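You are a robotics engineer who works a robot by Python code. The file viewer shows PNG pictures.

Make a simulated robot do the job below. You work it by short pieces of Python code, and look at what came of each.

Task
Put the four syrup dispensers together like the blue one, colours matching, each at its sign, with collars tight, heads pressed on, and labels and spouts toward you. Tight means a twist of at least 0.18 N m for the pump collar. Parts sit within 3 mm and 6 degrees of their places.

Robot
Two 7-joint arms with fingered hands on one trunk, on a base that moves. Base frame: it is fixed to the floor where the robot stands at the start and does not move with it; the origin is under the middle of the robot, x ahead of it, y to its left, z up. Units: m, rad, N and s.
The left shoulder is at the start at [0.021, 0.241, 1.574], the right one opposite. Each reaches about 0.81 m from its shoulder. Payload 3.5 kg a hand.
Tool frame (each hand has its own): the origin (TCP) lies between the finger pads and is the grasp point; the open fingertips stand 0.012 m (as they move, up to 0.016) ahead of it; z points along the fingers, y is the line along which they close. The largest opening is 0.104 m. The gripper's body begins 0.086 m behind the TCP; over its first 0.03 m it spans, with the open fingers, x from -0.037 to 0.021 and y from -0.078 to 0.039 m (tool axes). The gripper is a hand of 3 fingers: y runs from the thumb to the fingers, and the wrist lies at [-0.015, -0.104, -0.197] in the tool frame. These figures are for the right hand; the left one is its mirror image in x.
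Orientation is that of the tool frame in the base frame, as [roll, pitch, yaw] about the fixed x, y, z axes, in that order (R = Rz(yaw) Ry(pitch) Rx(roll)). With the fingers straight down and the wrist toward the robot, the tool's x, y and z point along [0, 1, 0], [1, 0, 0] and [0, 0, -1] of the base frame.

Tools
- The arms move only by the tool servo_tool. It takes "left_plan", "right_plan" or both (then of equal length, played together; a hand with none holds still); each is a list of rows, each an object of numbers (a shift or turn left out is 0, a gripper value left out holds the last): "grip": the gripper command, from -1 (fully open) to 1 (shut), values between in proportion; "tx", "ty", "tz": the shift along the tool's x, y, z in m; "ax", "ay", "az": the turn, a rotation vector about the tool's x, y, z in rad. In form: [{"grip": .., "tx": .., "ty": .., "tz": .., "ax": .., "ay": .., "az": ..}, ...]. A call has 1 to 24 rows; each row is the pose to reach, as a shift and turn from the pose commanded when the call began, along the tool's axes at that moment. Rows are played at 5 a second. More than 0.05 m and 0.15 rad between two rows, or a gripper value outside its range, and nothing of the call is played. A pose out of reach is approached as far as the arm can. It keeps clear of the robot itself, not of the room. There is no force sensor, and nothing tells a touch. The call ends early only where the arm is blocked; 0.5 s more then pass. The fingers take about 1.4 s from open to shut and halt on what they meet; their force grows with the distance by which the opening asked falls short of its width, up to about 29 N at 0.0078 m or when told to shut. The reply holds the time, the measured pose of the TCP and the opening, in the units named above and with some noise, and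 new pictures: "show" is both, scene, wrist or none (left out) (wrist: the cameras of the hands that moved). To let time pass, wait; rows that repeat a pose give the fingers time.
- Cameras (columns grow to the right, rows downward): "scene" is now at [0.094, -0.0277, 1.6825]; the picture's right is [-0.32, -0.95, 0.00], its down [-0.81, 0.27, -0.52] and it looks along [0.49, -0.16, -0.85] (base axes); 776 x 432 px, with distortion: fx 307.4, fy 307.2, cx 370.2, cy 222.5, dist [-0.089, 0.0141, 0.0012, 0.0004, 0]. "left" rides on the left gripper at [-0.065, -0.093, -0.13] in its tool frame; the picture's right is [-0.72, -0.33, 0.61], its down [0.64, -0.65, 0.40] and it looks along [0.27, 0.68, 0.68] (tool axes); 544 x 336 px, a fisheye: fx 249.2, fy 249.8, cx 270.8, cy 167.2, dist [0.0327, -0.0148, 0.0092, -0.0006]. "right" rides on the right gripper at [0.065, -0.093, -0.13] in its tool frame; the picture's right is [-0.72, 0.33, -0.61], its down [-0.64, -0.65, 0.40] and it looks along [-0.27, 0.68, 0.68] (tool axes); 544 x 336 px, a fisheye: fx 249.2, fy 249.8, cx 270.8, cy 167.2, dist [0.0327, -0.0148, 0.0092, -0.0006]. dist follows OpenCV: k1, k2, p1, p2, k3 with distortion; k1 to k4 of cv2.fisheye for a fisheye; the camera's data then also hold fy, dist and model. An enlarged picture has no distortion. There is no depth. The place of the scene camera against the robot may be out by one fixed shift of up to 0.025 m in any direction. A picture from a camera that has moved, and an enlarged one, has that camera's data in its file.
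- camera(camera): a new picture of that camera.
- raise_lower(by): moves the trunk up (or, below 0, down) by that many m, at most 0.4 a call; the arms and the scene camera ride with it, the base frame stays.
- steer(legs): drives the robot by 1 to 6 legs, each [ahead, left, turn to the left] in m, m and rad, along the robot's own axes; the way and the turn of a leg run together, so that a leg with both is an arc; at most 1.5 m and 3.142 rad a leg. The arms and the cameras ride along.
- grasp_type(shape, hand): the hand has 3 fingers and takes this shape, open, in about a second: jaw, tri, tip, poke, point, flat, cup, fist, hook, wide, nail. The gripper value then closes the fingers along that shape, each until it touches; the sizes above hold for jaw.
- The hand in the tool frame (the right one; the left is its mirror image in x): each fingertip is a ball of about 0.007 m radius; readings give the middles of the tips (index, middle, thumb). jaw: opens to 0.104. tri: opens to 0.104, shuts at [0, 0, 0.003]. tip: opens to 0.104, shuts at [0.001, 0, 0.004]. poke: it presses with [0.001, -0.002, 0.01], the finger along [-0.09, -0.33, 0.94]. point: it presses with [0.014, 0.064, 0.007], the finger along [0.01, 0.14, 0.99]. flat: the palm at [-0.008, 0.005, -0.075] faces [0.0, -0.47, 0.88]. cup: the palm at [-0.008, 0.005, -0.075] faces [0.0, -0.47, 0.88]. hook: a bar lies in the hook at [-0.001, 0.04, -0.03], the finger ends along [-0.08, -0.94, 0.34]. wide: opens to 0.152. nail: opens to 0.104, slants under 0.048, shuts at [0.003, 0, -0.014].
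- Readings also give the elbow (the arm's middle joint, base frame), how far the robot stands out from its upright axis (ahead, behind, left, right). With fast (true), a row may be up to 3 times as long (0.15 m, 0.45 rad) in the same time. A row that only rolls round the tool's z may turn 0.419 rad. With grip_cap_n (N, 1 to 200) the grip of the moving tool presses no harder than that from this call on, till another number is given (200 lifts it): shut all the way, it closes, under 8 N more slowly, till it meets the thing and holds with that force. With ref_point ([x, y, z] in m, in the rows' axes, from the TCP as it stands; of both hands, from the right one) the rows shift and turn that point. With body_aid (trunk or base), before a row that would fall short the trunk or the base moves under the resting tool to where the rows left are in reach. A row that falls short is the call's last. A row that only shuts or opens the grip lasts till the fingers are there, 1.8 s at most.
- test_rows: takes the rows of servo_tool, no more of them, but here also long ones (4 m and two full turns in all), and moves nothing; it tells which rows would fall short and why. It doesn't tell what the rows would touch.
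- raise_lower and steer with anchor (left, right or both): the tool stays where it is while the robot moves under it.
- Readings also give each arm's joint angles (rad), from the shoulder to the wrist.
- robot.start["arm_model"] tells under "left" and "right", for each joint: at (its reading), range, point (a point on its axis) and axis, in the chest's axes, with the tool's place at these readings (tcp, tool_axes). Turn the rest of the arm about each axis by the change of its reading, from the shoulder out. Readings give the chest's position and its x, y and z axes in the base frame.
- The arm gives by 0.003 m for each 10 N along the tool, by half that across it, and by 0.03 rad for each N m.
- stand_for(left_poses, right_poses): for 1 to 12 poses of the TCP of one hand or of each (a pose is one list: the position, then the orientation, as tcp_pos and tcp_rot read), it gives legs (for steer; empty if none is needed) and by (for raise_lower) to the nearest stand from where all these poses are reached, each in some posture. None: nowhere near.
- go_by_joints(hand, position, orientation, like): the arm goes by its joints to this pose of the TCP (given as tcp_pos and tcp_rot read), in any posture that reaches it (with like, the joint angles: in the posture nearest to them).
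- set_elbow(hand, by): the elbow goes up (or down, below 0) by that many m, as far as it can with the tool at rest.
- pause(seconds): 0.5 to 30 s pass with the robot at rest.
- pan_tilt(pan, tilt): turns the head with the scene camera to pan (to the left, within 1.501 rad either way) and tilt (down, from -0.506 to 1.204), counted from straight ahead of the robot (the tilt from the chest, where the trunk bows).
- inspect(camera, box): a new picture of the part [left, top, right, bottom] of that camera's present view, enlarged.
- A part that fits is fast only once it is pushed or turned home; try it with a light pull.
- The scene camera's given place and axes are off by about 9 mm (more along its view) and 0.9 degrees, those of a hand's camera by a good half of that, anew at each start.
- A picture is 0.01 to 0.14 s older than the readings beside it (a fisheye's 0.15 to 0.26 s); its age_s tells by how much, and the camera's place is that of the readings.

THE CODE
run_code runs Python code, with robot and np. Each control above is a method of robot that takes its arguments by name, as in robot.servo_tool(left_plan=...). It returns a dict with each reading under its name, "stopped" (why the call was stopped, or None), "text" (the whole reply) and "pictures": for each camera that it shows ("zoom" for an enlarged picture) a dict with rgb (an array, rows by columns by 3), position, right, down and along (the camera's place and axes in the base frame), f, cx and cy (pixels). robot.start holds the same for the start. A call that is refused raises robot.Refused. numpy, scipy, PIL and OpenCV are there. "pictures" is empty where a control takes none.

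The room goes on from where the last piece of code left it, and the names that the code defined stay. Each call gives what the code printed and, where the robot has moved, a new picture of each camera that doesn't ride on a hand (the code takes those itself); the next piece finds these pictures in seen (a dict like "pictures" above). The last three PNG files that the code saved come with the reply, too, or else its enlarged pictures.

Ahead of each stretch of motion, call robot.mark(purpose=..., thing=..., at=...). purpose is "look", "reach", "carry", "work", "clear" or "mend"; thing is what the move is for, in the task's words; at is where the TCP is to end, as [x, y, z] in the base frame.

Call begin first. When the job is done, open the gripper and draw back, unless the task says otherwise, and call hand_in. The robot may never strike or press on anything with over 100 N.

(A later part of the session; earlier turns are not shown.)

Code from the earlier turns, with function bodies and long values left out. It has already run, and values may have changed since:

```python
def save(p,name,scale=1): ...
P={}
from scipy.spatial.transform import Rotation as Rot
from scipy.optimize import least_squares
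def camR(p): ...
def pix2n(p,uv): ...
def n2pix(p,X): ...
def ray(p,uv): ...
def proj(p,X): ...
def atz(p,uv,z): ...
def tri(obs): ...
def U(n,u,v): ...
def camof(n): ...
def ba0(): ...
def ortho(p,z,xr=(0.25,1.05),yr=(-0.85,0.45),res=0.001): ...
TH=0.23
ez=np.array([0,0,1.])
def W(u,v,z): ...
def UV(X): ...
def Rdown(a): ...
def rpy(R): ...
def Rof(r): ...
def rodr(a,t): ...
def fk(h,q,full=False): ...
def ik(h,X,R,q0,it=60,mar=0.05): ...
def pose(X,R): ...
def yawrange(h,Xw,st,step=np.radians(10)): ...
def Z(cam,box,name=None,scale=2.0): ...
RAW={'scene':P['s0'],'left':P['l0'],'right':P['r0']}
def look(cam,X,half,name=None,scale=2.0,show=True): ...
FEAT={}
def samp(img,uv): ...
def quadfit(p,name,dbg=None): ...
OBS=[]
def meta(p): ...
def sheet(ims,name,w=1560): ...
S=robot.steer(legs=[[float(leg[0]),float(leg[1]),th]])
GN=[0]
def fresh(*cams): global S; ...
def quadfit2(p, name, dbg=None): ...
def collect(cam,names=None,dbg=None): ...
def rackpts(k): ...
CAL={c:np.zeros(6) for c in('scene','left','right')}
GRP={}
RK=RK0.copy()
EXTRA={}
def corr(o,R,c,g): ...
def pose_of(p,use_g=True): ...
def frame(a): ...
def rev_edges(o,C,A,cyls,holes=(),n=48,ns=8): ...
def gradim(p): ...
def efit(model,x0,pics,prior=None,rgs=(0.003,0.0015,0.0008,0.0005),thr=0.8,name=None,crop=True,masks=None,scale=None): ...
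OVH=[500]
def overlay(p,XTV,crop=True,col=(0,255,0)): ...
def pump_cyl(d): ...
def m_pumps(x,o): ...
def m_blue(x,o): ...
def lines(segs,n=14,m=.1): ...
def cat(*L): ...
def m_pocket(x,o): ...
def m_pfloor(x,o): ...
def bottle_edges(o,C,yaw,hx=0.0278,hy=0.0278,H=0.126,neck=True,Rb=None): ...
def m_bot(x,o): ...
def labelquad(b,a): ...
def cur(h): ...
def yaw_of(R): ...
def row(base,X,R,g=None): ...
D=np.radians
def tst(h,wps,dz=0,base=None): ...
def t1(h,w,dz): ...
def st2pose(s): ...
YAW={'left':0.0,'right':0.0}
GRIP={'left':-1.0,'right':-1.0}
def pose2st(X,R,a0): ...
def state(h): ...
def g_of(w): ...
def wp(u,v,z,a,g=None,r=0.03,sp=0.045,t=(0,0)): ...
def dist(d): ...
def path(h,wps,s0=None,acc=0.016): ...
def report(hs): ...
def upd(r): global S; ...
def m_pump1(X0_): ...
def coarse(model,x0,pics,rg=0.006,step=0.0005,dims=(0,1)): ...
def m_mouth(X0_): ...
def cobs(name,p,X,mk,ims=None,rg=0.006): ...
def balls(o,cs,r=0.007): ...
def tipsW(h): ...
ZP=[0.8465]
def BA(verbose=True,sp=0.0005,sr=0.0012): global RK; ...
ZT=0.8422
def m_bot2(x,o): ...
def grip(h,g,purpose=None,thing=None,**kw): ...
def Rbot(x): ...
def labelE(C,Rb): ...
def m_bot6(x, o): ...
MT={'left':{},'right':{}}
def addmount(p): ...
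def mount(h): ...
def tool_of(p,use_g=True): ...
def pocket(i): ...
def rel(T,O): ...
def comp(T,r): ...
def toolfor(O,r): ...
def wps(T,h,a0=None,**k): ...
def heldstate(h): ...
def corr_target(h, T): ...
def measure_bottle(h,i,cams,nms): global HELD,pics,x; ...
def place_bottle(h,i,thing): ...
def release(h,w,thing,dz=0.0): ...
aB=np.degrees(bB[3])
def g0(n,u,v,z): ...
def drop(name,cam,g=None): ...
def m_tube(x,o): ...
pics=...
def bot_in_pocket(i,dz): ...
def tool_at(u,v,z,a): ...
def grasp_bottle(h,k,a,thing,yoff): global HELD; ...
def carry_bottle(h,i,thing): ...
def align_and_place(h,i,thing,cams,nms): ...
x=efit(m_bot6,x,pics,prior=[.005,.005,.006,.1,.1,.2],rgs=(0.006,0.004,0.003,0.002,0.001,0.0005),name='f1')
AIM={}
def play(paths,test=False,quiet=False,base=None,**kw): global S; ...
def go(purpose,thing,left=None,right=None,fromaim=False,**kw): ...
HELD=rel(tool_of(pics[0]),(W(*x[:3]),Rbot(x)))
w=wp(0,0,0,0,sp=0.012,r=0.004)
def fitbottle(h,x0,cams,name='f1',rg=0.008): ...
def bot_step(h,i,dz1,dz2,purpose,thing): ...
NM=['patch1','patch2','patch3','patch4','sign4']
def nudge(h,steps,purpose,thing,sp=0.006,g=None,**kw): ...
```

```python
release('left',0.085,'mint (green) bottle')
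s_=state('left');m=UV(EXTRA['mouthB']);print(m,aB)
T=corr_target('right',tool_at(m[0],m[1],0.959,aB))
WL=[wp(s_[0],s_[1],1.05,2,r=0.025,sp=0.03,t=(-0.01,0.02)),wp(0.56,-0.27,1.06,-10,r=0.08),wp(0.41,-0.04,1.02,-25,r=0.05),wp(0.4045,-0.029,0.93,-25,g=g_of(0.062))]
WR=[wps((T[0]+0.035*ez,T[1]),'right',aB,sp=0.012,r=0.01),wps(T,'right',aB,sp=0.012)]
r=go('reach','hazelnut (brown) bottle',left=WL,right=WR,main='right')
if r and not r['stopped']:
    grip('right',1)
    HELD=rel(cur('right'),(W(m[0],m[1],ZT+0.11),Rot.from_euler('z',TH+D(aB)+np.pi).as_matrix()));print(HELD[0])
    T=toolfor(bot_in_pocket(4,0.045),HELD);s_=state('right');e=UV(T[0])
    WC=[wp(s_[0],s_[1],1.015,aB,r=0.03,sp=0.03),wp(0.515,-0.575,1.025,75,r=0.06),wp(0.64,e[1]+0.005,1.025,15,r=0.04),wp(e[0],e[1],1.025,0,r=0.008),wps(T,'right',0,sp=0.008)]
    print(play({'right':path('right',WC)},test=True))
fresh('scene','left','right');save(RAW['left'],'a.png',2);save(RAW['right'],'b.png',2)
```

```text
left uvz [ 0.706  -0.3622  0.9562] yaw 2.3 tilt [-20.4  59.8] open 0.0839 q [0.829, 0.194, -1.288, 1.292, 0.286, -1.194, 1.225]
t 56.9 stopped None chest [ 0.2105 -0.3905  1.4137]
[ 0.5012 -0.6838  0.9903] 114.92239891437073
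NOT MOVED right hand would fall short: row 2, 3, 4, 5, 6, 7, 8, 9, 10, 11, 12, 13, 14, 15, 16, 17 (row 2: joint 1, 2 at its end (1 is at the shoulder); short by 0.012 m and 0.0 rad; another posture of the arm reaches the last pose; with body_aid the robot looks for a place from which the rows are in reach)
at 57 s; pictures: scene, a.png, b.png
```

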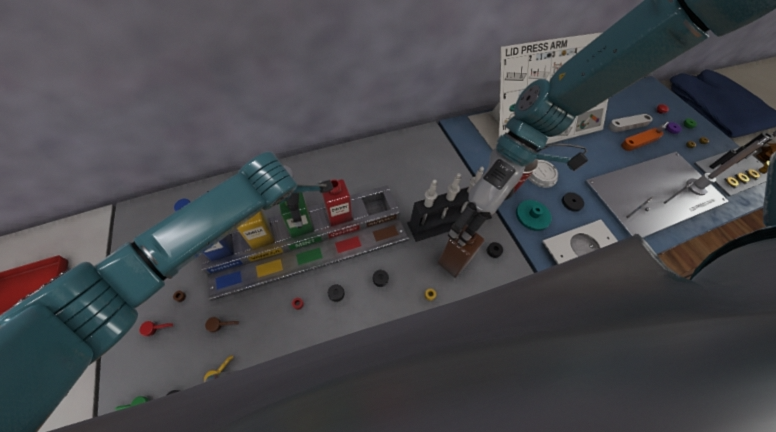

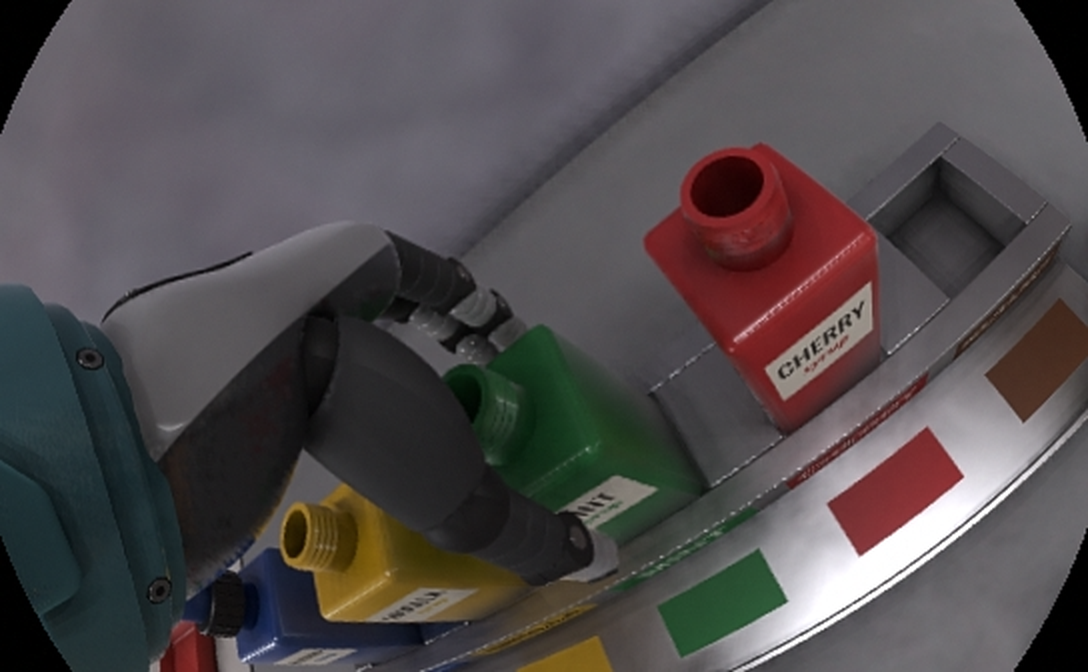

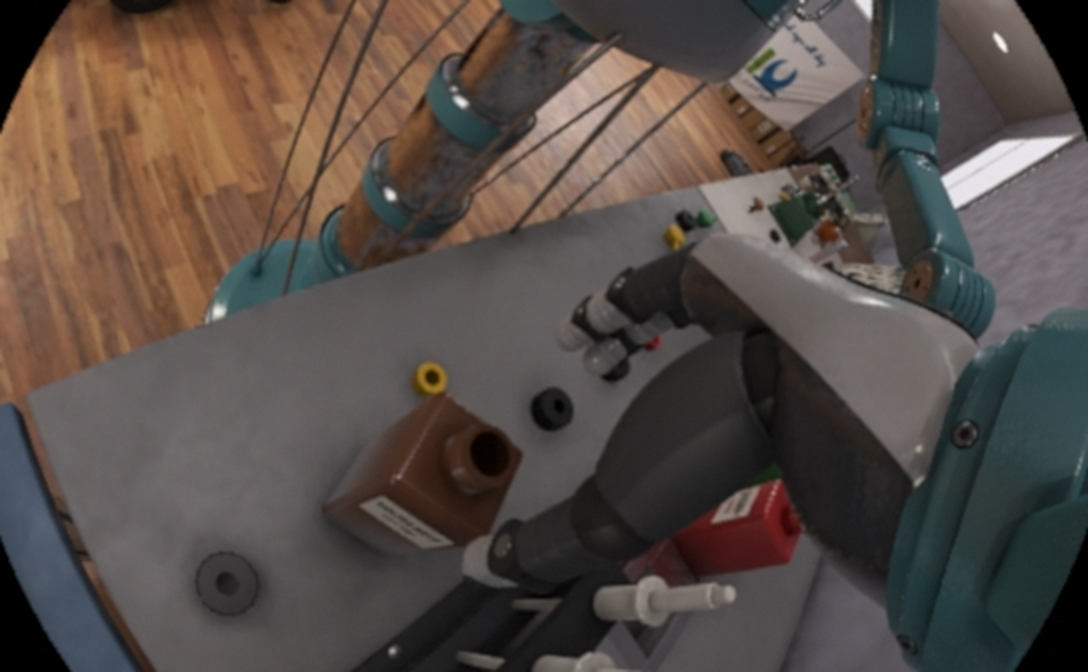

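```python
sR=state('right');print(sR)
def chain(dz):
    return [(sR[0],sR[1],1.015+dz,aB),(0.515,-0.575,1.025+dz,75),(0.64,-0.552,1.025+dz,15),(0.703,-0.557,1.025+dz,0),(0.703,-0.557,0.963+dz,0),(0.703,-0.557,1.07+dz,0)]
def pumpchain(i,pk,a,dz):
    v=-0.649-0.055*i;pv=-0.361+0.098*(2-pk)
    return [(0.613,v,1.07+dz,0),(0.613,v,1.02+dz,0),(0.613,v,1.19+dz,0),(0.703,pv,1.19+dz,a),(0.703,pv,1.03+dz,a),(0.703,pv,1.08+dz,a)]
for dz in(0.071,):
    c=chain(dz);print(t1('right',c,0))
    for i,pk,a in[(0,1,35),(0,2,25),(3,4,0)]: print(i,pk,t1('right',c+pumpchain(i,pk,a,dz),0))
def chest():
    return np.array(S['chest position']),Rot.from_matrix(np.array(S['chest axes']).T).as_matrix()
def ikw(h,T,q0,it=100):
    C,Rc=chest();return ik(h,Rc.T@(T[0]-C),Rc.T@T[1],q0,it)
for q0 in([1.9,0.7,-2.5,1.8,0,0.6,0.7],[1.2,0.7,-1.5,1.8,-0.5,0.6,0.7],[0.8,1.0,-1.0,1.8,-1.5,-0.6,2.0],[0.8,1.0,-1.0,1.8,1.5,-0.6,-1.0]):
    q,e=ikw('right',tool_at(0.501,-0.684,0.959,aB),q0);print(q,round(e,4))
```

```text
[ 0.5025 -0.6855  1.0292  2.0024 -0.0058  0.0017]
right hand would fall short: row 4, 5, 6 (row 4: joint 1, 2 at its end; short by 0.064 m and 0.279 rad
0 1 right hand would fall short: row 4, 5, 6, 10, 11, 12 (row 4: joint 1, 2 at its end; short by 0.064 m and 0.279 rad
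0 2 right hand would fall short: row 4, 5, 6, 10, 11, 12 (row 4: joint 1, 2 at its end; short by 0.064 m and 0.279 rad; the last pose is in reach with the trunk moved by -0.05 m
3 4 right hand would fall short: row 4, 5, 6, 11 (row 4: joint 1, 2 at its end; short by 0.064 m and 0.279 rad
[ 1.3431  1.0309 -2.1458  1.6202 -0.8962  0.8297  1.2073] 0.0002
[ 1.2493  1.0569 -2.0095  1.6202 -0.9771  0.8764  1.2527] 0.0001
[ 0.925   1.0908 -1.5614  1.6202 -1.1841  1.026   1.3507] 0.0
[ 0.6253  1.0591 -1.1471  1.6204  1.795  -1.1756 -1.7379] 0.0
at 57 s; pictures: scene
```

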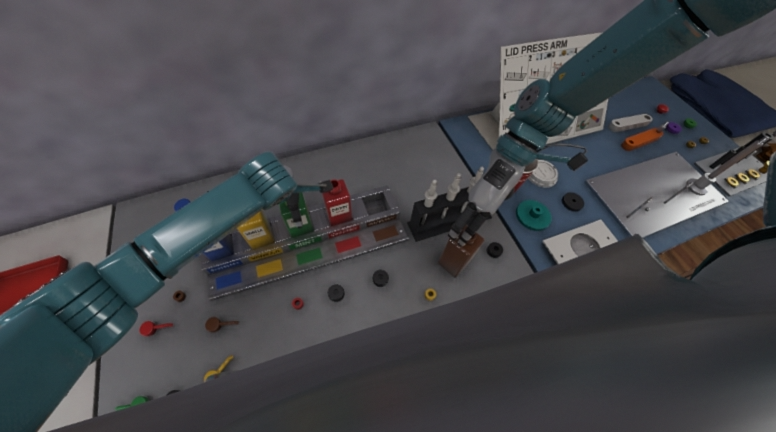

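```python
C,Rc=chest();qn=np.array(S['right_joint angles'])
def fkw(h,q):
    x,R,ps,_=fk(h,q,True);return C+Rc@x,Rc@R,C+ps@Rc.T
for z1,z2,qq in[(1.13,1.13,[0.6253,1.0591,-1.1471,1.6204,1.795,-1.1756,-1.7379]),(1.13,1.13,[0.925,1.09,-1.56,1.62,-1.18,1.03,1.35])]:
    qa,e=ikw('right',tool_at(0.502,-0.685,z1,aB),qn);qb,e2=ikw('right',tool_at(0.501,-0.684,z2,aB),qq);print(qa,qb,e,e2)
    for t in np.linspace(0,1,9):
        X,R,ps=fkw('right',qa+(qb-qa)*t);print('  ',UV(X),'z axis',UV(R[:,2]),'elbow',UV(ps[3]))
    q=qb
    for w in[(0.501,-0.684,0.959,aB)]+chain(0)+pumpchain(0,1,35,0):
        for _ in range(1): q,e=ikw('right',tool_at(*w),q,200)
        print('     ',w,q,round(e,4))
```

```text
[-0.7674  2.3355  0.1004  1.9626 -0.2781  0.8156  0.9805] [ 0.8493  1.2759 -0.998   1.9683  1.9724 -1.4079 -1.448 ] 6.362456355510385e-05 4.175801020153974e-06
   [ 0.502 -0.685  1.13 ] z axis [ 0.0001 -0.0001 -1.    ] elbow [ 0.3963 -0.8482  1.5417]
   [ 0.5916 -0.7085  1.163 ] z axis [ 0.3989  0.0467 -0.9158] elbow [ 0.3484 -0.8761  1.5452]
   [ 0.6536 -0.7741  1.1986] z axis [ 0.6413 -0.1319 -0.7558] elbow [ 0.305  -0.8989  1.5326]
   [ 0.6703 -0.8503  1.2097] z axis [ 0.65   -0.3771 -0.6598] elbow [ 0.2711 -0.9161  1.5068]
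   [ 0.6512 -0.8981  1.1858] z axis [ 0.5028 -0.5327 -0.6807] elbow [ 0.2507 -0.9275  1.4719]
   [ 0.6169 -0.8934  1.1422] z axis [ 0.3222 -0.5401 -0.7775] elbow [ 0.246  -0.9329  1.4332]
   [ 0.5805 -0.839   1.1069] z axis [ 0.1831 -0.4252 -0.8864] elbow [ 0.2571 -0.9323  1.3966]
   [ 0.5431 -0.759   1.1015] z axis [ 0.0913 -0.2334 -0.9681] elbow [ 0.2824 -0.9257  1.3673]
   [ 0.501 -0.684  1.13 ] z axis [ 0. -0. -1.] elbow [ 0.3183 -0.9135  1.3499]
      (0.501, -0.684, 0.959, np.float64(114.92239891437073)) [ 0.6125  1.0562 -1.1289  1.6204  1.7878 -1.1829 -1.7362] 0.0
      (np.float64(0.5024528852133638), np.float64(-0.6854996412404358), 1.015, np.float64(114.92239891437073)) [ 0.6638  1.145  -1.0761  1.764   1.8256 -1.2534 -1.6362] 0.0
      (0.515, -0.575, 1.025, 75) [ 0.6124  1.0932 -1.1274  2.1057  1.2761 -0.8035 -0.4916] 0.0
      (0.64, -0.552, 1.025, 15) [ 0.5465  0.7007 -0.9362  1.9661  0.4055 -1.194   0.7526] 0.0
      (0.703, -0.557, 1.025, 0) [ 0.6419  0.5378 -0.9092  1.7283  0.3157 -1.2838  0.888 ] 0.0
      (0.703, -0.557, 0.963, 0) [ 0.5812  0.4945 -0.9501  1.5645  0.2344 -1.1115  0.9089] 0.0
      (0.703, -0.557, 1.07, 0) [ 0.7162  0.565  -0.8993  1.8178  0.3897 -1.3962  0.8929] 0.0
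      (0.613, -0.649, 1.07, 0) [ 0.4648  0.9922 -0.7961  2.1893  0.4681 -1.2816  0.9853] 0.0
      (0.613, -0.649, 1.02, 0) [ 0.3964  0.9506 -0.8486  2.0812  0.3564 -1.1618  1.0013] 0.0
      (0.613, -0.649, 1.19, 0) [ 0.7716  1.0487 -0.7285  2.3275  0.7967 -1.5466  0.9842] 0.0
      (0.703, -0.263, 1.19, 35) [ 1.2438 -0.0803 -1.1802  1.3023  0.7347 -1.3233  0.6198] 0.0
      (0.703, -0.263, 1.03, 35) [ 1.0171 -0.1075 -1.3416  1.0614  0.58   -0.969   0.6165] 0.0
      (0.703, -0.263, 1.08, 35) [ 1.0958 -0.0769 -1.32    1.1806  0.6362 -1.0857  0.6414] 0.0
[-0.7674  2.3355  0.1004  1.9626 -0.2781  0.8156  0.9805] [ 1.199   1.313  -1.4106  1.9681 -1.0946  1.309   1.6459] 6.362456355510385e-05 2.4558972278037088e-06
   [ 0.502 -0.685  1.13 ] z axis [ 0.0001 -0.0001 -1.    ] elbow [ 0.3963 -0.8482  1.5417]
   [ 0.498  -0.7401  1.1533] z axis [ 0.0315 -0.0393 -0.9987] elbow [ 0.3425 -0.8761  1.5504]
   [ 0.4839 -0.7736  1.1635] z axis [ 0.041  -0.0341 -0.9986] elbow [ 0.2936 -0.8989  1.5392]
   [ 0.4693 -0.7853  1.1608] z axis [ 0.0383  0.0053 -0.9993] elbow [ 0.2568 -0.9161  1.5121]
   [ 0.4609 -0.7783  1.1503] z axis [ 0.0278  0.0604 -0.9978] elbow [ 0.237  -0.9276  1.4753]
   [ 0.461  -0.7577  1.1382] z axis [ 0.0112  0.1081 -0.9941] elbow [ 0.2362 -0.9331  1.4363]
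   [ 0.4689 -0.7304  1.1293] z axis [-0.0076  0.1249 -0.9921] elbow [ 0.2534 -0.9329  1.403 ]
   [ 0.4826 -0.7037  1.1262] z axis [-0.0171  0.0921 -0.9956] elbow [ 0.2847 -0.9272  1.3819]
   [ 0.501 -0.684  1.13 ] z axis [ 0.  0. -1.] elbow [ 0.3242 -0.9163  1.3776]
      (0.501, -0.684, 0.959, np.float64(114.92239891437073)) [ 0.8952  1.0904 -1.5207  1.6202 -1.2005  1.0399  1.357 ] 0.0
      (np.float64(0.5024528852133638), np.float64(-0.6854996412404358), 1.015, np.float64(114.92239891437073)) [ 0.962   1.1821 -1.4616  1.7639 -1.1997  1.1271  1.4613] 0.0
      (0.515, -0.575, 1.025, 75) [ 0.9056  1.1293 -1.4785  2.1053 -1.8383  0.6648  2.709 ] 0.0
      (0.64, -0.552, 1.025, 15) [ 0.1208  0.2227 -0.0504  1.8782 -2.5781  1.3008  2.9009] 0.1027
      (0.703, -0.557, 1.025, 0) [ 0.2696  0.1722  0.0134  1.5933 -2.5781  1.1628  2.9009] 0.1632
      (0.703, -0.557, 0.963, 0) [ 0.2705  0.1769 -0.0707  1.3842 -2.5781  0.9467  2.9009] 0.1472
      (0.703, -0.557, 1.07, 0) [ 0.2996  0.1626  0.0658  1.7095 -2.5781  1.3133  2.9009] 0.174
      (0.613, -0.649, 1.07, 0) [-0.0004  0.1713  0.319   2.1303 -2.5781  1.4956  2.9009] 0.1124
      (0.613, -0.649, 1.02, 0) [-0.0651  0.2     0.2512  2.0051 -2.5781  1.3017  2.9009] 0.106
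      (0.613, -0.649, 1.19, 0) [ 0.2087  0.1398  0.413   2.3097 -2.5781  1.8203  2.9009] 0.1347
      (0.703, -0.263, 1.19, 35) [ 0.7654 -0.2543 -0.4223  1.4085 -2.7974  1.4626  2.9009] 0.1395
      (0.703, -0.263, 1.03, 35) [ 0.7829 -0.3446 -0.4745  0.7896 -2.7974  0.9799  2.9009] 0.0885
      (0.703, -0.263, 1.08, 35) [ 0.7778 -0.3277 -0.4444  0.9869 -2.7974  1.1607  2.9009] 0.0988
at 57 s; pictures: none, as the robot has not moved
```

```python
for nme,a,b_ in[('poster top left',(465,25),(502,47)),('poster bottom left',(473,101),(499,153)),('cup rim',(493,100),(520,160))]:
    X,e=tri([(P['s0'],a),(RAW['scene'],b_)]);print(nme,UV(X),e)
r=go('mend','hazelnut (brown) bottle',left=WL,right=[wp(0.502,-0.685,1.135,aB,sp=0.02)],main='right')
if r and not r['stopped']:
    T=tool_at(0.501,-0.684,1.125,aB)
    upd(robot.go_by_joints(hand='right',position=list(map(float,T[0])),orientation=list(map(float,rpy(T[1]))),like=[0.8493,1.2759,-0.998,1.9683,1.9724,-1.4079,-1.448]))
    report(['right'])
fresh('scene','left','right');save(RAW['left'],'a.png',2);save(RAW['right'],'b.png',2)
```

```text
poster top left [ 0.941  -0.9953  1.093 ] [0.0036269755699674137, 0.003626975569967191]
poster bottom left [ 0.7768 -0.9757  0.8514] [0.002407163538826972, 0.0024071635388271404]
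cup rim [ 0.6562 -0.9224  0.9604] [0.002142849828827907, 0.002142849828827655]
left uvz [ 0.402  -0.0288  0.9261] yaw -24.6 tilt [-6.5 -2.1] open 0.0593 q [0.37, 1.513, -1.658, 2.054, -0.911, -0.428, 2.011]
right uvz [ 0.5007 -0.6837  1.1352] yaw 114.7 tilt [ 1.8 -2.5] open 0.0865 q [-0.74, 2.353, 0.077, 1.977, -0.246, 0.81, 0.96]
t 60.8 stopped None chest [ 0.2106 -0.3904  1.4135]
  reached-aim [-2.5  0.2 -3.9  6.5 -6.5 -2.1]
  reached-aim [-1.3  1.3  0.2 -4.4  1.8 -2.5]
right uvz [ 0.5016 -0.6833  1.1259] yaw 115.0 tilt [3.3 1.5] open 0.0865 q [0.822, 1.267, -0.974, 1.962, 1.963, -1.41, -1.45]
t 64.5 stopped None chest [ 0.2108 -0.3906  1.4134]
at 64 s; pictures: scene, a.png, b.png
```

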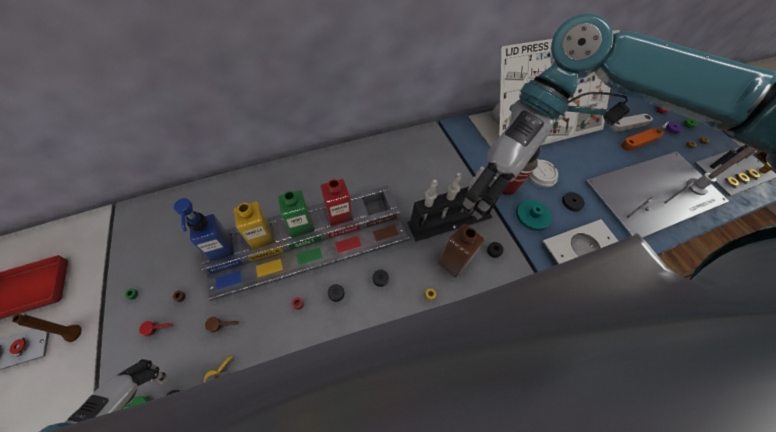

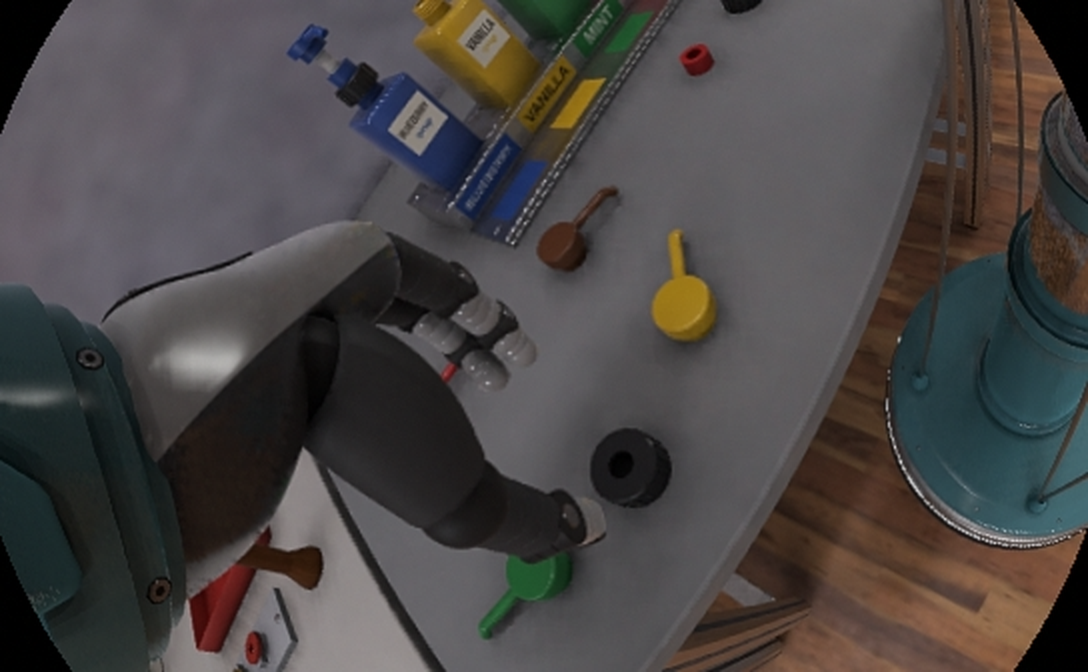

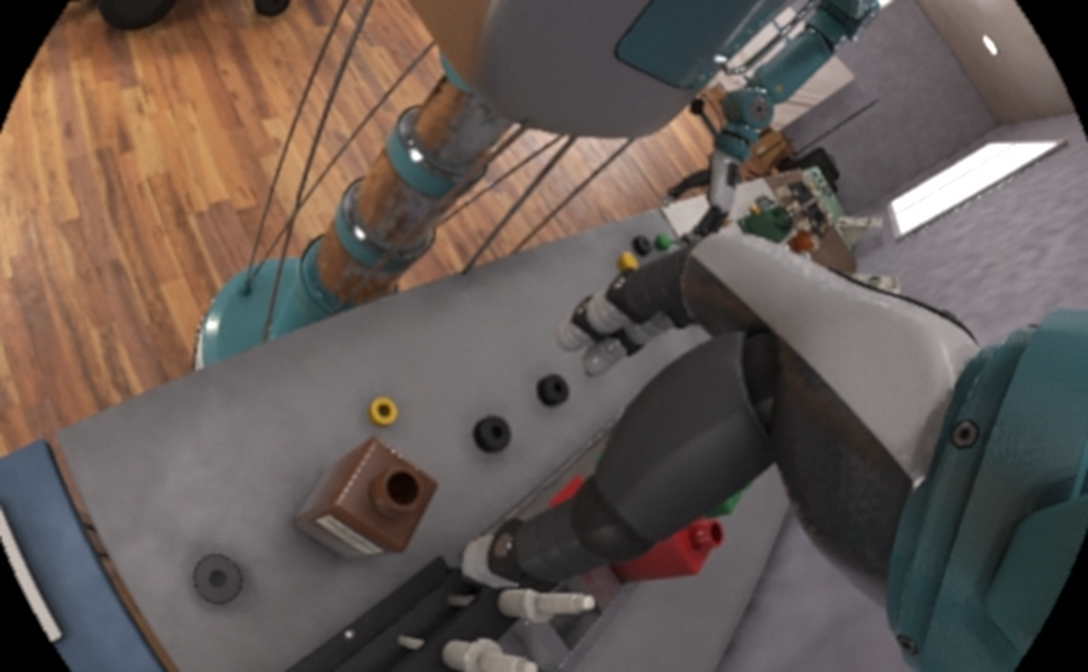

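```python
print(t1('right',[(0.501,-0.684,0.959,aB)]+chain(0)+pumpchain(0,1,35,0),0))
m=UV(EXTRA['mouthB']);T=tool_at(m[0],m[1],0.959,aB)
r=go('reach','hazelnut (brown) bottle',right=[wps((T[0]+0.035*ez,T[1]),'right',aB,sp=0.04,r=0.01),wps(T,'right',aB,sp=0.02)])
if r and not r['stopped']:
    grip('right',1)
    HELD=rel(cur('right'),(W(m[0],m[1],ZT+0.11),Rot.from_euler('z',TH+D(aB)+np.pi).as_matrix()));print(HELD[0])
    T=toolfor(bot_in_pocket(4,0.048),HELD);s_=state('right');e=UV(T[0])
    WC=[wp(s_[0],s_[1],1.015,aB,r=0.03,sp=0.03),wp(0.515,-0.572,1.028,75,r=0.06),wp(0.64,e[1]+0.005,1.03,15,r=0.04),wp(e[0],e[1],1.028,0,r=0.008),wps(T,'right',0,sp=0.008)]
    r=go('carry','hazelnut (brown) bottle',right=WC);print(S['right_fingertips'])
    NM=['patch2','patch3','patch4','sign4','sign3']
    measure_bottle('right',4,['right','scene'],NM)
```

```text
every row is in reach
right uvz [ 0.5    -0.6844  0.9579] yaw 114.8 tilt [-0.6 -2.5] open 0.0865 q [0.581, 1.052, -1.086, 1.623, 1.773, -1.197, -1.733]
t 66.3 stopped None chest [ 0.2106 -0.3907  1.4136]
  reached-aim [-1.2 -0.6 -1.1 -1.4 -0.6 -2.5]
right uvz [ 0.5001 -0.6844  0.9583] yaw 114.8 tilt [-1.5 -2.9] open 0.0462 q [0.581, 1.054, -1.086, 1.627, 1.772, -1.197, -1.73]
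t 68.6 stopped None chest [ 0.2106 -0.3906  1.4136]
[[0.006, 0.0332, 0.0044], [-0.0112, 0.0346, 0.0043], [-0.0008, -0.032, 0.0036]]
[-0.0013  0.0001  0.0061]
right uvz [ 0.704  -0.5567  1.0109] yaw -0.3 tilt [-8.   5.6] open 0.0452 q [0.613, 0.506, -0.887, 1.684, 0.283, -1.264, 0.864]
t 72.8 stopped None chest [ 0.2095 -0.3909  1.4127]
  reached-aim [ 0.9 -0.8 -0.6 -3.  -6.   3. ]
[[0.006, 0.0332, 0.0044], [-0.0112, 0.0324, 0.0038], [-0.0008, -0.032, 0.0036]]
bottle [ 0.7072 -0.5586  1.0006] [179.9314   0.1014   0.151 ] sd [0.2345 0.1534 0.3394 3.5869 1.7088 2.0435] [147, 154]
bottom - pocket (mm) [ 3.6983 -1.199 ] z 0.8906135688413882 top - pocket [ 3.9883 -1.3936]
at 73 s; pictures: scene, f1.png
```

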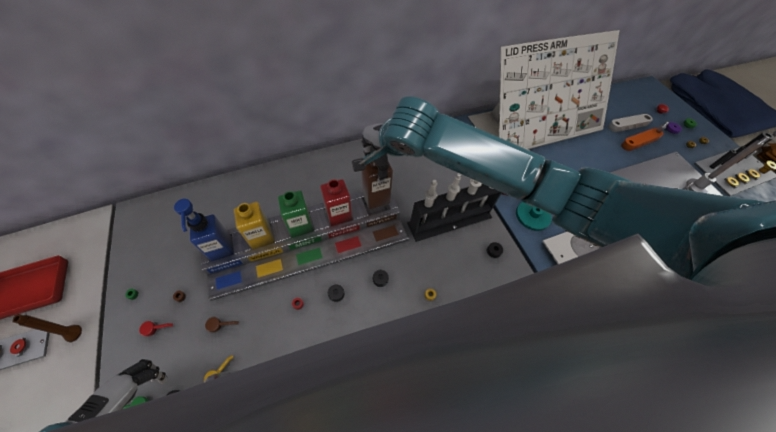

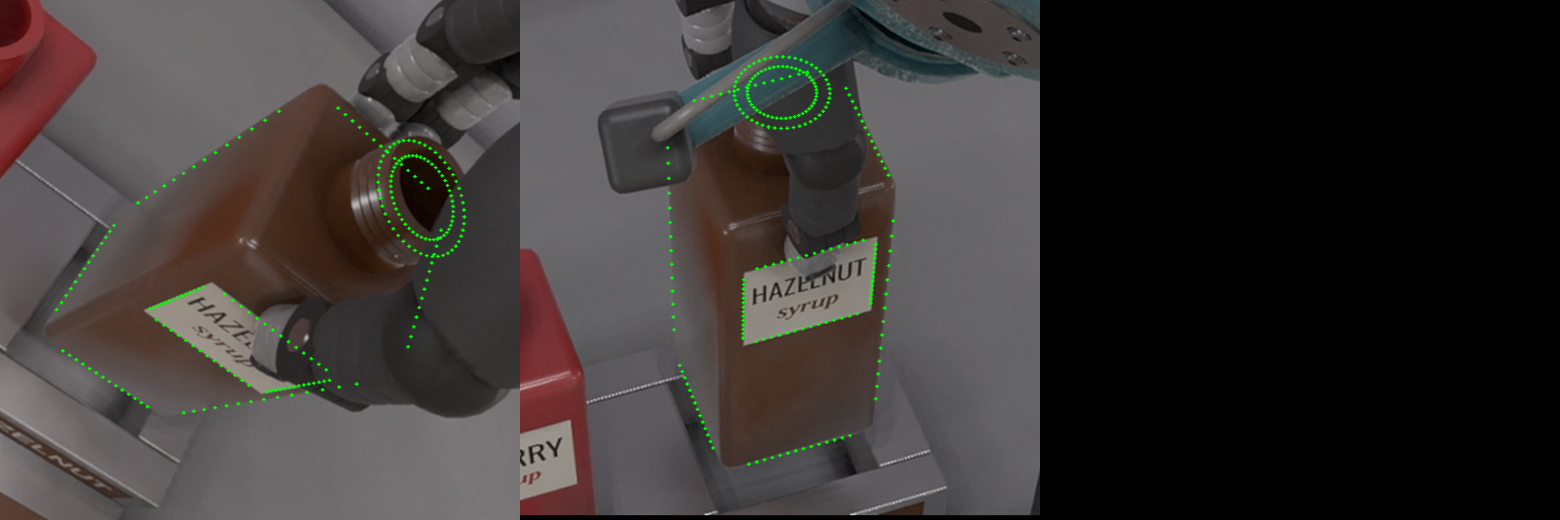

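```python
res=[]
for dz_ in(0,0.002,0.004,0.006):
    x1=np.array([0.7072-dz_*0.8,-0.5586+dz_*.4,1.0006+dz_,np.pi,0,0]);x1=coarse(m_bot6,x1,pics,0.003,0.0005,(0,1))
    x1=efit(m_bot6,x1,pics,prior=[.005,.005,.004,.1,.1,.1],rgs=(0.002,0.001,0.0005));print(x1[:3],np.degrees(x1[3:]),efit.n);res.append((sum(efit.n),x1))
OVH[0]=780
x=efit(m_bot6,max(res,key=lambda r:r[0])[1],pics,prior=[.005,.005,.004,.1,.1,.1],rgs=(0.001,0.0005),name='f1');OVH[0]=520
print(UV(tool_of(pics[0])[0]),{g:np.round(v*1000,1) for g,v in GRP.items() if g[1]=='g%d'%GN[0]})
```

```text
[ 0.7073 -0.5587  1.0005] [179.8404   0.1077   0.165 ] [148, 154]
[ 0.7068 -0.5587  1.0012] [179.7943   0.2062  -0.0322] [145, 150]
[ 0.706  -0.5578  1.0048] [181.0183   0.4191   0.4059] [145, 126]
[ 0.706  -0.5579  1.0048] [180.9754   0.4992   0.4528] [143, 126]
[ 0.7048 -0.5558  1.0124] {('right', 'g21'): array([-0.3,  0.5,  0.3,  0.9,  0.5,  0.2]), ('scene', 'g21'): array([ 0. , -0. , -0.1,  0. , -0. , -0. ])}
at 73 s; pictures: f1.png
```

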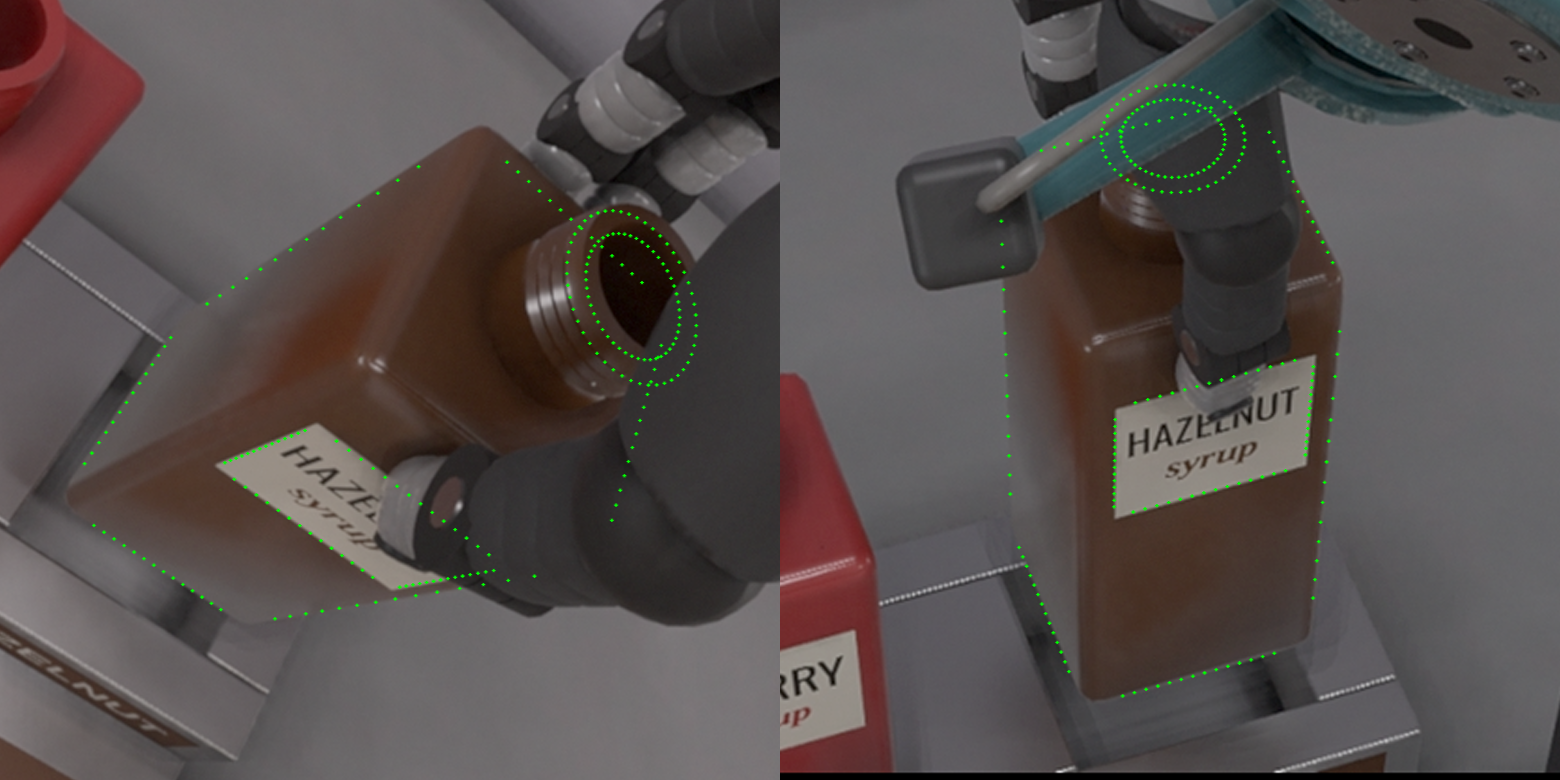

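```python
g='g%d'%GN[0]
for c in('right','scene'):
    L=[(n,m,uv) for n,m,uv in OBS if m['grp']==g and m['cam']==c]
    print(c,sorted({n.split('_')[0] for n,_,_ in L}),np.round([np.abs(proj(m,FEAT[n.split('_')[0]][int(n[-1])])[0]-uv).max() for n,m,uv in L],1))
ims=[];OVH[0]=780
x1=np.array([0.7045,-0.5572,1.006,np.pi,0,0]);x1=coarse(m_bot6,x1,pics[:1],0.003,0.0005,(0,1,2))
xr=efit(m_bot6,x1,pics[:1],prior=[.005,.005,.004,.1,.1,.1],rgs=(0.002,0.001,0.0005),name=ims);print(xr[:3],np.degrees(xr[3:]),efit.n,efit.sd*1000)
ims.append(overlay(pics[1],m_bot6(xr,pose_of(pics[1])[0])));sheet(ims,'f1.png');OVH[0]=520
```

```text
right ['patch3', 'patch4'] [3.8 0.9 1.5 6.5 1.2 2.4 2.  1.2]
scene ['patch2', 'patch3', 'patch4', 'sign3', 'sign4'] [0.2 0.1 0.2 0.1 0.1 0.2 0.2 0.  0.3 0.2 0.3 0.4 0.2 0.1 0.3 0.4 0.3 0.3 0.1 0.2]
[ 0.7056 -0.5571  1.006 ] [179.8408   0.1269   0.1121] [157] [0.3037 0.2252 0.4124 3.3374 1.8898 2.5346]
at 73 s; pictures: f1.png
```

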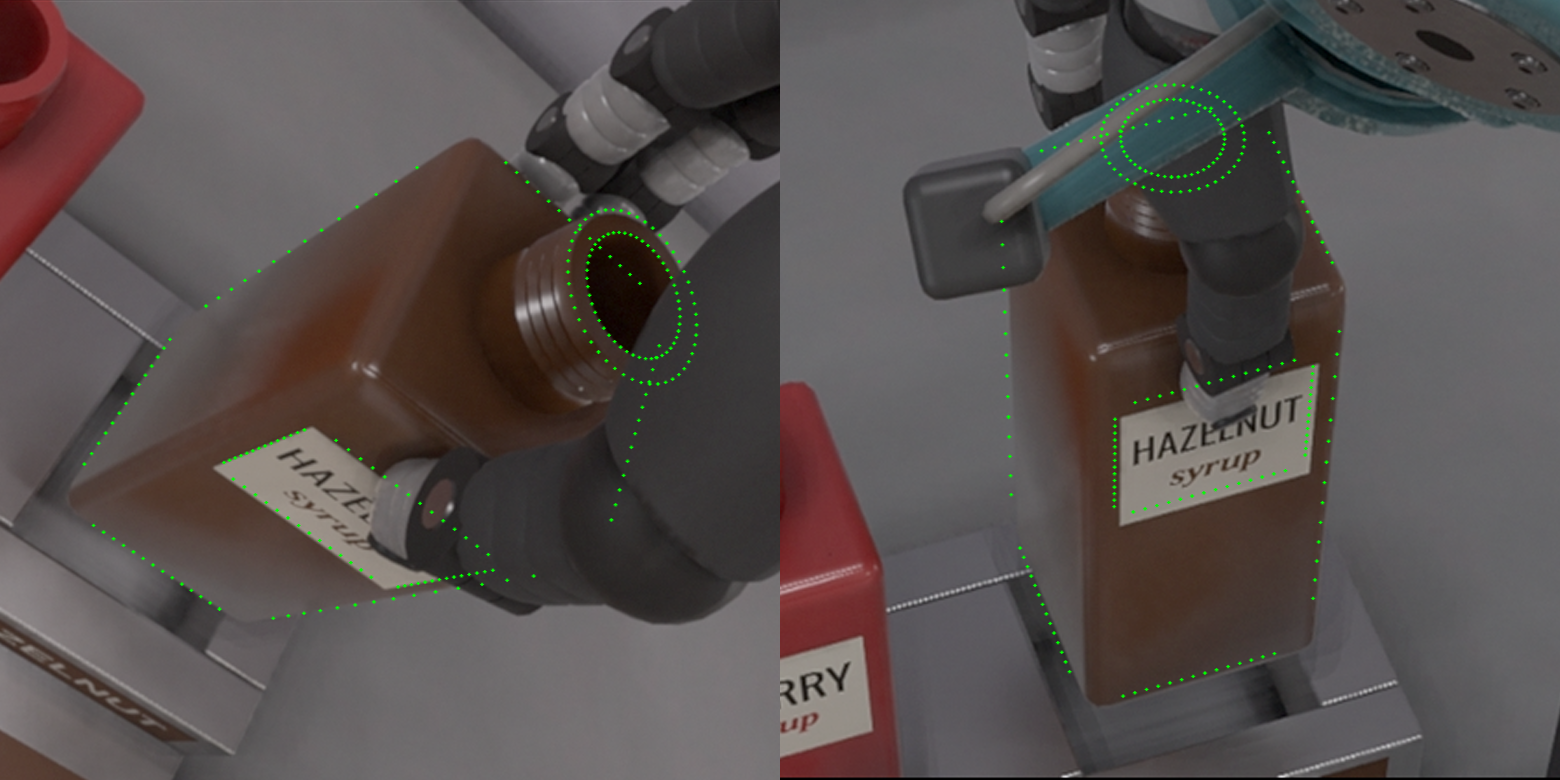

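```python
for k in range(3):
    for n in('patch3','patch4'):
        z=look('right',FEAT[n].mean(0),0.052);q=quadfit2(z,n);print(n,z['age_s'],z['position'],z['f'],None if q is None else np.round(q-proj(z,FEAT[n]),1).tolist())
print([ (m['age_s'],m['position'],m['f']) for n,m,uv in OBS if m['grp']==g and m['cam']=='right'][::4],pics[0]['age_s'],pics[0]['position'],RAW['right']['position'],RAW['right']['age_s'])
dbg=[];
for n in('patch3','patch4'): quadfit2(look('right',FEAT[n].mean(0),0.052),n,dbg)
sheet(dbg,'f1.png')
```

```text
patch3 0.254 [ 0.7085 -0.3379  1.1418] 685.5 [[3.7, 2.6], [0.2, 0.9], [1.5, -1.2], [6.4, 0.6]]
patch4 0.254 [ 0.7085 -0.3379  1.1418] 969.8 [[-0.3, 1.2], [-2.4, 0.2], [-2.0, -1.4], [1.1, -1.0]]
patch3 0.254 [ 0.7085 -0.3379  1.1418] 685.5 [[3.7, 2.6], [0.2, 0.9], [1.6, -1.1], [6.4, 0.6]]
patch4 0.254 [ 0.7085 -0.3379  1.1418] 969.8 [[-0.4, 1.2], [-2.4, 0.3], [-2.0, -1.4], [1.1, -1.0]]
patch3 0.254 [ 0.7085 -0.3379  1.1418] 685.5 [[3.7, 2.6], [0.2, 0.9], [1.6, -1.2], [6.4, 0.6]]
patch4 0.254 [ 0.7085 -0.3379  1.1418] 969.8 [[-0.4, 1.2], [-2.4, 0.3], [-2.0, -1.4], [1.1, -1.1]]
[(0.254, array([ 0.7085, -0.3379,  1.1418]), 677.8), (0.254, array([ 0.7085, -0.3379,  1.1418]), 962.9)] 0.254 [ 0.7085 -0.3379  1.1418] [ 0.7085 -0.3379  1.1418] 0.254
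at 73 s; pictures: f1.png
```

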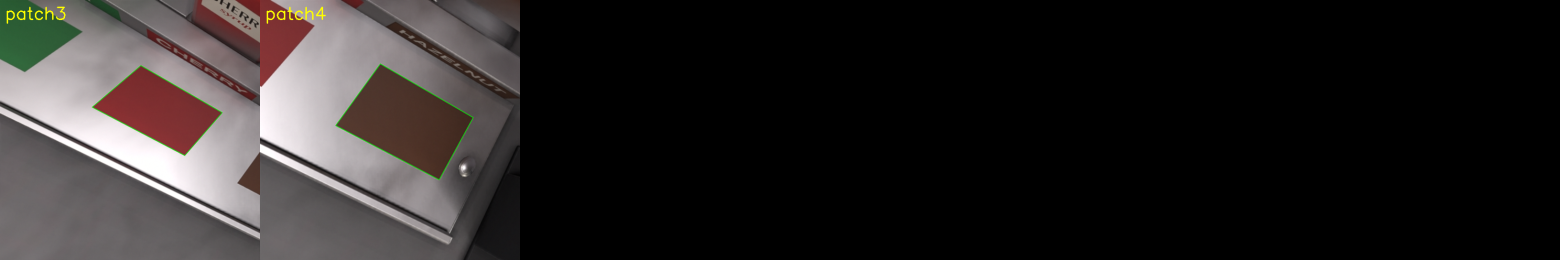

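```python
keep={('left','g0'),('left','g1'),('left','g2'),('left','g3'),('right','g0'),('right','g1'),('right','g2'),('right','g4'),('left','g7'),('right','g7')}
LOOSE={('left','g7'):3,('right','g7'):3,('left','g2'):2,('right','g2'):2}
OBS[:]=[o for o in OBS if (o[1]['cam'],o[1]['grp']) in keep or (o[1]['cam']=='scene' and o[1]['grp'] in('g0','g2','g4','g7',g))]
for h in MT: print(h,len(MT[h]),mount(h)[0],np.std([l[0] for l in MT[h].values()],0))
def BA(verbose=True,sp=0.0004,sr=0.001):
    global RK
    gs=sorted({(m['cam'],m['grp']) for n,m,uv in OBS});gi={g:i for i,g in enumerate(gs)};cn=['scene','left','right']
    ex=sorted({n for n,m,uv in OBS if n.split('_')[0] not in FEAT})
    gm={};Dn=[];G=[];N=[]
    for n,m,uv in OBS:
        g=(m['cam'],m['grp']);gm[g]=(np.array(m['position']),camR(m));Dn.append(pix2n(m,uv)[0]);G.append(gi[g]);N.append(n)
    Dn=np.array(Dn);G=np.array(G);nk=len(RK);ng=len(gs);lo=np.array([LOOSE.get(g,1) for g in gs])[:,None]
    for n in ex:
        if n not in EXTRA: EXTRA[n]=tri([(m,uv) for k,m,uv in OBS if k==n])[0]
    alln=[n+'_%d'%j for n in FEAT for j in range(4)]+ex;NI=np.array([alln.index(n) for n in N]);E0=np.ravel([EXTRA[n] for n in ex])
    O0=np.array([gm[g][0] for g in gs]);R0=np.array([gm[g][1] for g in gs]);CI=np.array([cn.index(g[0]) for g in gs])
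    def f(x):
        k=x[:nk];c=x[nk:nk+18].reshape(3,6);gg=x[nk+18:nk+18+6*ng].reshape(-1,6);E=x[nk+18+6*ng:].reshape(-1,3)
        F=rackpts(k);X=np.vstack([F[n] for n in FEAT]+[E])[NI]
        o=O0+np.einsum('gij,gj->gi',R0,c[CI,:3])+gg[:,:3];R=Rot.from_rotvec(gg[:,3:]).as_matrix()@R0@Rot.from_rotvec(c[CI,3:]).as_matrix()
        v=np.einsum('ni,nij->nj',X-o[G],R[G]);d=np.linalg.norm(v,axis=1)[:,None];v=v/d
        e=(v-Dn)/np.hypot(0.0002,0.00007/d);e=e/np.sqrt(np.sqrt(1+(e**2).sum(1,keepdims=True)/2))
        return np.r_[e.ravel()*0.5,c[0,:3]/0.016,c[0,3:]/0.009,(c[1:,:3]/[0.004,0.004,0.008]).ravel(),c[1:,3:].ravel()/0.006,(gg[:,:3]/sp/lo).ravel(),(gg[:,3:]/sr/lo).ravel(),(k[4]-ZP[0])/0.0002,(E.ravel()-E0)/0.01]
    x0=np.r_[RK,np.ravel([CAL[c] for c in cn]),np.ravel([GRP.get(g,np.zeros(6)) for g in gs]),E0]
    s=least_squares(f,x0,x_scale=0.001,max_nfev=15);x=s.x
    RK=x[:nk];FEAT.update(rackpts(RK))
    for i,c in enumerate(cn): CAL[c]=x[nk+6*i:nk+6*i+6]
    for i,g in enumerate(gs): GRP[g]=x[nk+18+6*i:nk+24+6*i]
    for n,E in zip(ex,x[nk+18+6*ng:].reshape(-1,3)): EXTRA[n]=E
    e=s.fun[:3*len(N)].reshape(-1,3)*2
    if verbose:
        sd=np.sqrt(np.diag(np.linalg.pinv(s.jac.T@s.jac)))
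        print('rms %.2f'%np.sqrt(np.mean(e**2)),'rack',RK[:5],'sd',np.round(sd[:5]*1000,1))
        for i,c in enumerate(cn): print(c,np.round(CAL[c]*1000,1),'sd',np.round(sd[nk+6*i:nk+6*i+6]*1000,1))
    for i,g in enumerate(gs):
        if verbose>1 or g[1]=='g%d'%GN[0]: print(g,np.round(GRP[g]*1000,1),'rms %.2f'%np.sqrt(np.mean(e[G==i]**2)),'n',(G==i).sum())
    return s
def settle(*cams):
    upd(robot.pause(seconds=0.5));fresh(*cams)
    for c in cams: addmount(RAW[c])
def measure_bottle(h,i,cams,nms):
    global HELD,x,pics
    settle(*cams)
    for c in cams: collect(c,nms)
    BA(0)
    x,pics=fitbottle(h,heldstate(h),cams,rg=0.004)
    HELD=rel(tool_of(pics[0]),(W(*x[:3]),Rbot(x)))
    bt=UV(W(*x[:3])-0.11*Rbot(x)[:,2]);print('bottom - pocket (mm)',(bt[:2]-UV(pocket(i))[:2])*1000,'z',bt[2],'top - pocket',(x[:2]-UV(pocket(i))[:2])*1000)
HELD=rel(tool_of(pics[0]),(W(*xr[:3]),Rbot(xr)))
measure_bottle('right',4,['right','scene'],NM);report(['right'])
print(collect('left') if not fresh('left') else collect('left'));s=BA(2)
```

```text
left 17 [-0.0651 -0.093  -0.13  ] [0.0008 0.0008 0.0009]
right 5 [ 0.0646 -0.0932 -0.1297] [0.0004 0.0007 0.0009]
('right', 'g22') [-0.4 -0.3 -0.5 -0.6  0.8  0.2] rms 0.75 n 12
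('scene', 'g22') [ 0.1  0.  -0.   0.1 -0.2  0.2] rms 0.21 n 20
bottle [ 0.7049 -0.5582  1.0038] [179.8741  -0.2358   0.0845] sd [0.2253 0.1472 0.295  2.6946 1.4358 1.8784] [169, 150]
bottom - pocket (mm) [ 1.4857 -1.2378] z 0.893824951801566 top - pocket [ 1.6479 -0.785 ]
right uvz [ 0.704  -0.5565  1.0111] yaw -0.2 tilt [-8.   5.6] open 0.0452 q [0.613, 0.506, -0.887, 1.686, 0.283, -1.264, 0.862]
t 73.3 stopped None chest [ 0.2095 -0.3909  1.4127]
['patch0', 'sign0', 'patch1', 'sign1', 'patch2', 'label0']
rms 0.39 rack [ 0.6289 -0.361   0.2275  0.0982  0.8465] sd [0.4 0.4 0.9 0.1 0.2]
scene [-12.6  18.4 -12.7  -8.7   0.3   0.3] sd [0.7 0.7 0.6 1.  0.9 0.9]
left [ 2.7  2.1 -8.8 10.1  6.1  1.4] sd [0.4 0.4 0.5 0.8 1.  0.8]
right [ -4.3  -2.5 -10.    2.2  -3.   -1.4] sd [0.5 0.5 0.5 1.1 0.9 0.9]
('left', 'g0') [ 0.3  0.3  0.   0.4 -0.9  1.3] rms 0.22 n 43
('left', 'g1') [-0.4 -0.2  0.1 -0.1  0.3 -0.2] rms 0.44 n 34
('left', 'g2') [ 0.1 -0.   0.5  0.   0.   1. ] rms 0.36 n 8
('left', 'g23') [ 0.  -0.5  0.1 -0.5 -0.1 -1.3] rms 0.31 n 24
('left', 'g3') [ 0.2  0.1 -0.4  0.8  0.2 -0.2] rms 0.85 n 11
('left', 'g7') [-0.7  0.4 -0.2  1.   0.9 -0.7] rms 0.08 n 3
('right', 'g0') [ 0.1 -0.1 -0.2 -0.9  0.3 -0.6] rms 0.26 n 48
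('right', 'g1') [ 0.3  0.3  0.6  1.  -1.2  0.3] rms 0.62 n 29
('right', 'g2') [ 0.6  0.   0.6  1.  -1.  -1.5] rms 0.47 n 17
('right', 'g22') [-0.3 -0.2 -0.5 -0.5  0.7  0.2] rms 0.77 n 12
('right', 'g4') [-0.3  0.1 -0.   0.3  0.9  0.7] rms 0.43 n 8
('right', 'g7') [ 0.3  0.1 -0.1  1.5  1.  -0.3] rms 0.26 n 4
('scene', 'g0') [-0.6  0.1  0.2 -0.3  1.1 -0.5] rms 0.41 n 43
('scene', 'g2') [ 0.2  0.  -0.2  0.2 -0.1  0.2] rms 0.32 n 52
('scene', 'g21') [ 0.1  0.  -0.1  0.1 -0.2  0.1] rms 0.23 n 20
('scene', 'g22') [ 0.1  0.  -0.   0.  -0.2  0.2] rms 0.21 n 20
('scene', 'g4') [ 0.1 -0.  -0.   0.1 -0.2 -0.1] rms 0.29 n 44
('scene', 'g7') [ 0.1 -0.   0.   0.1 -0.2  0.1] rms 0.26 n 13
at 73 s; pictures: scene, f1.png
```

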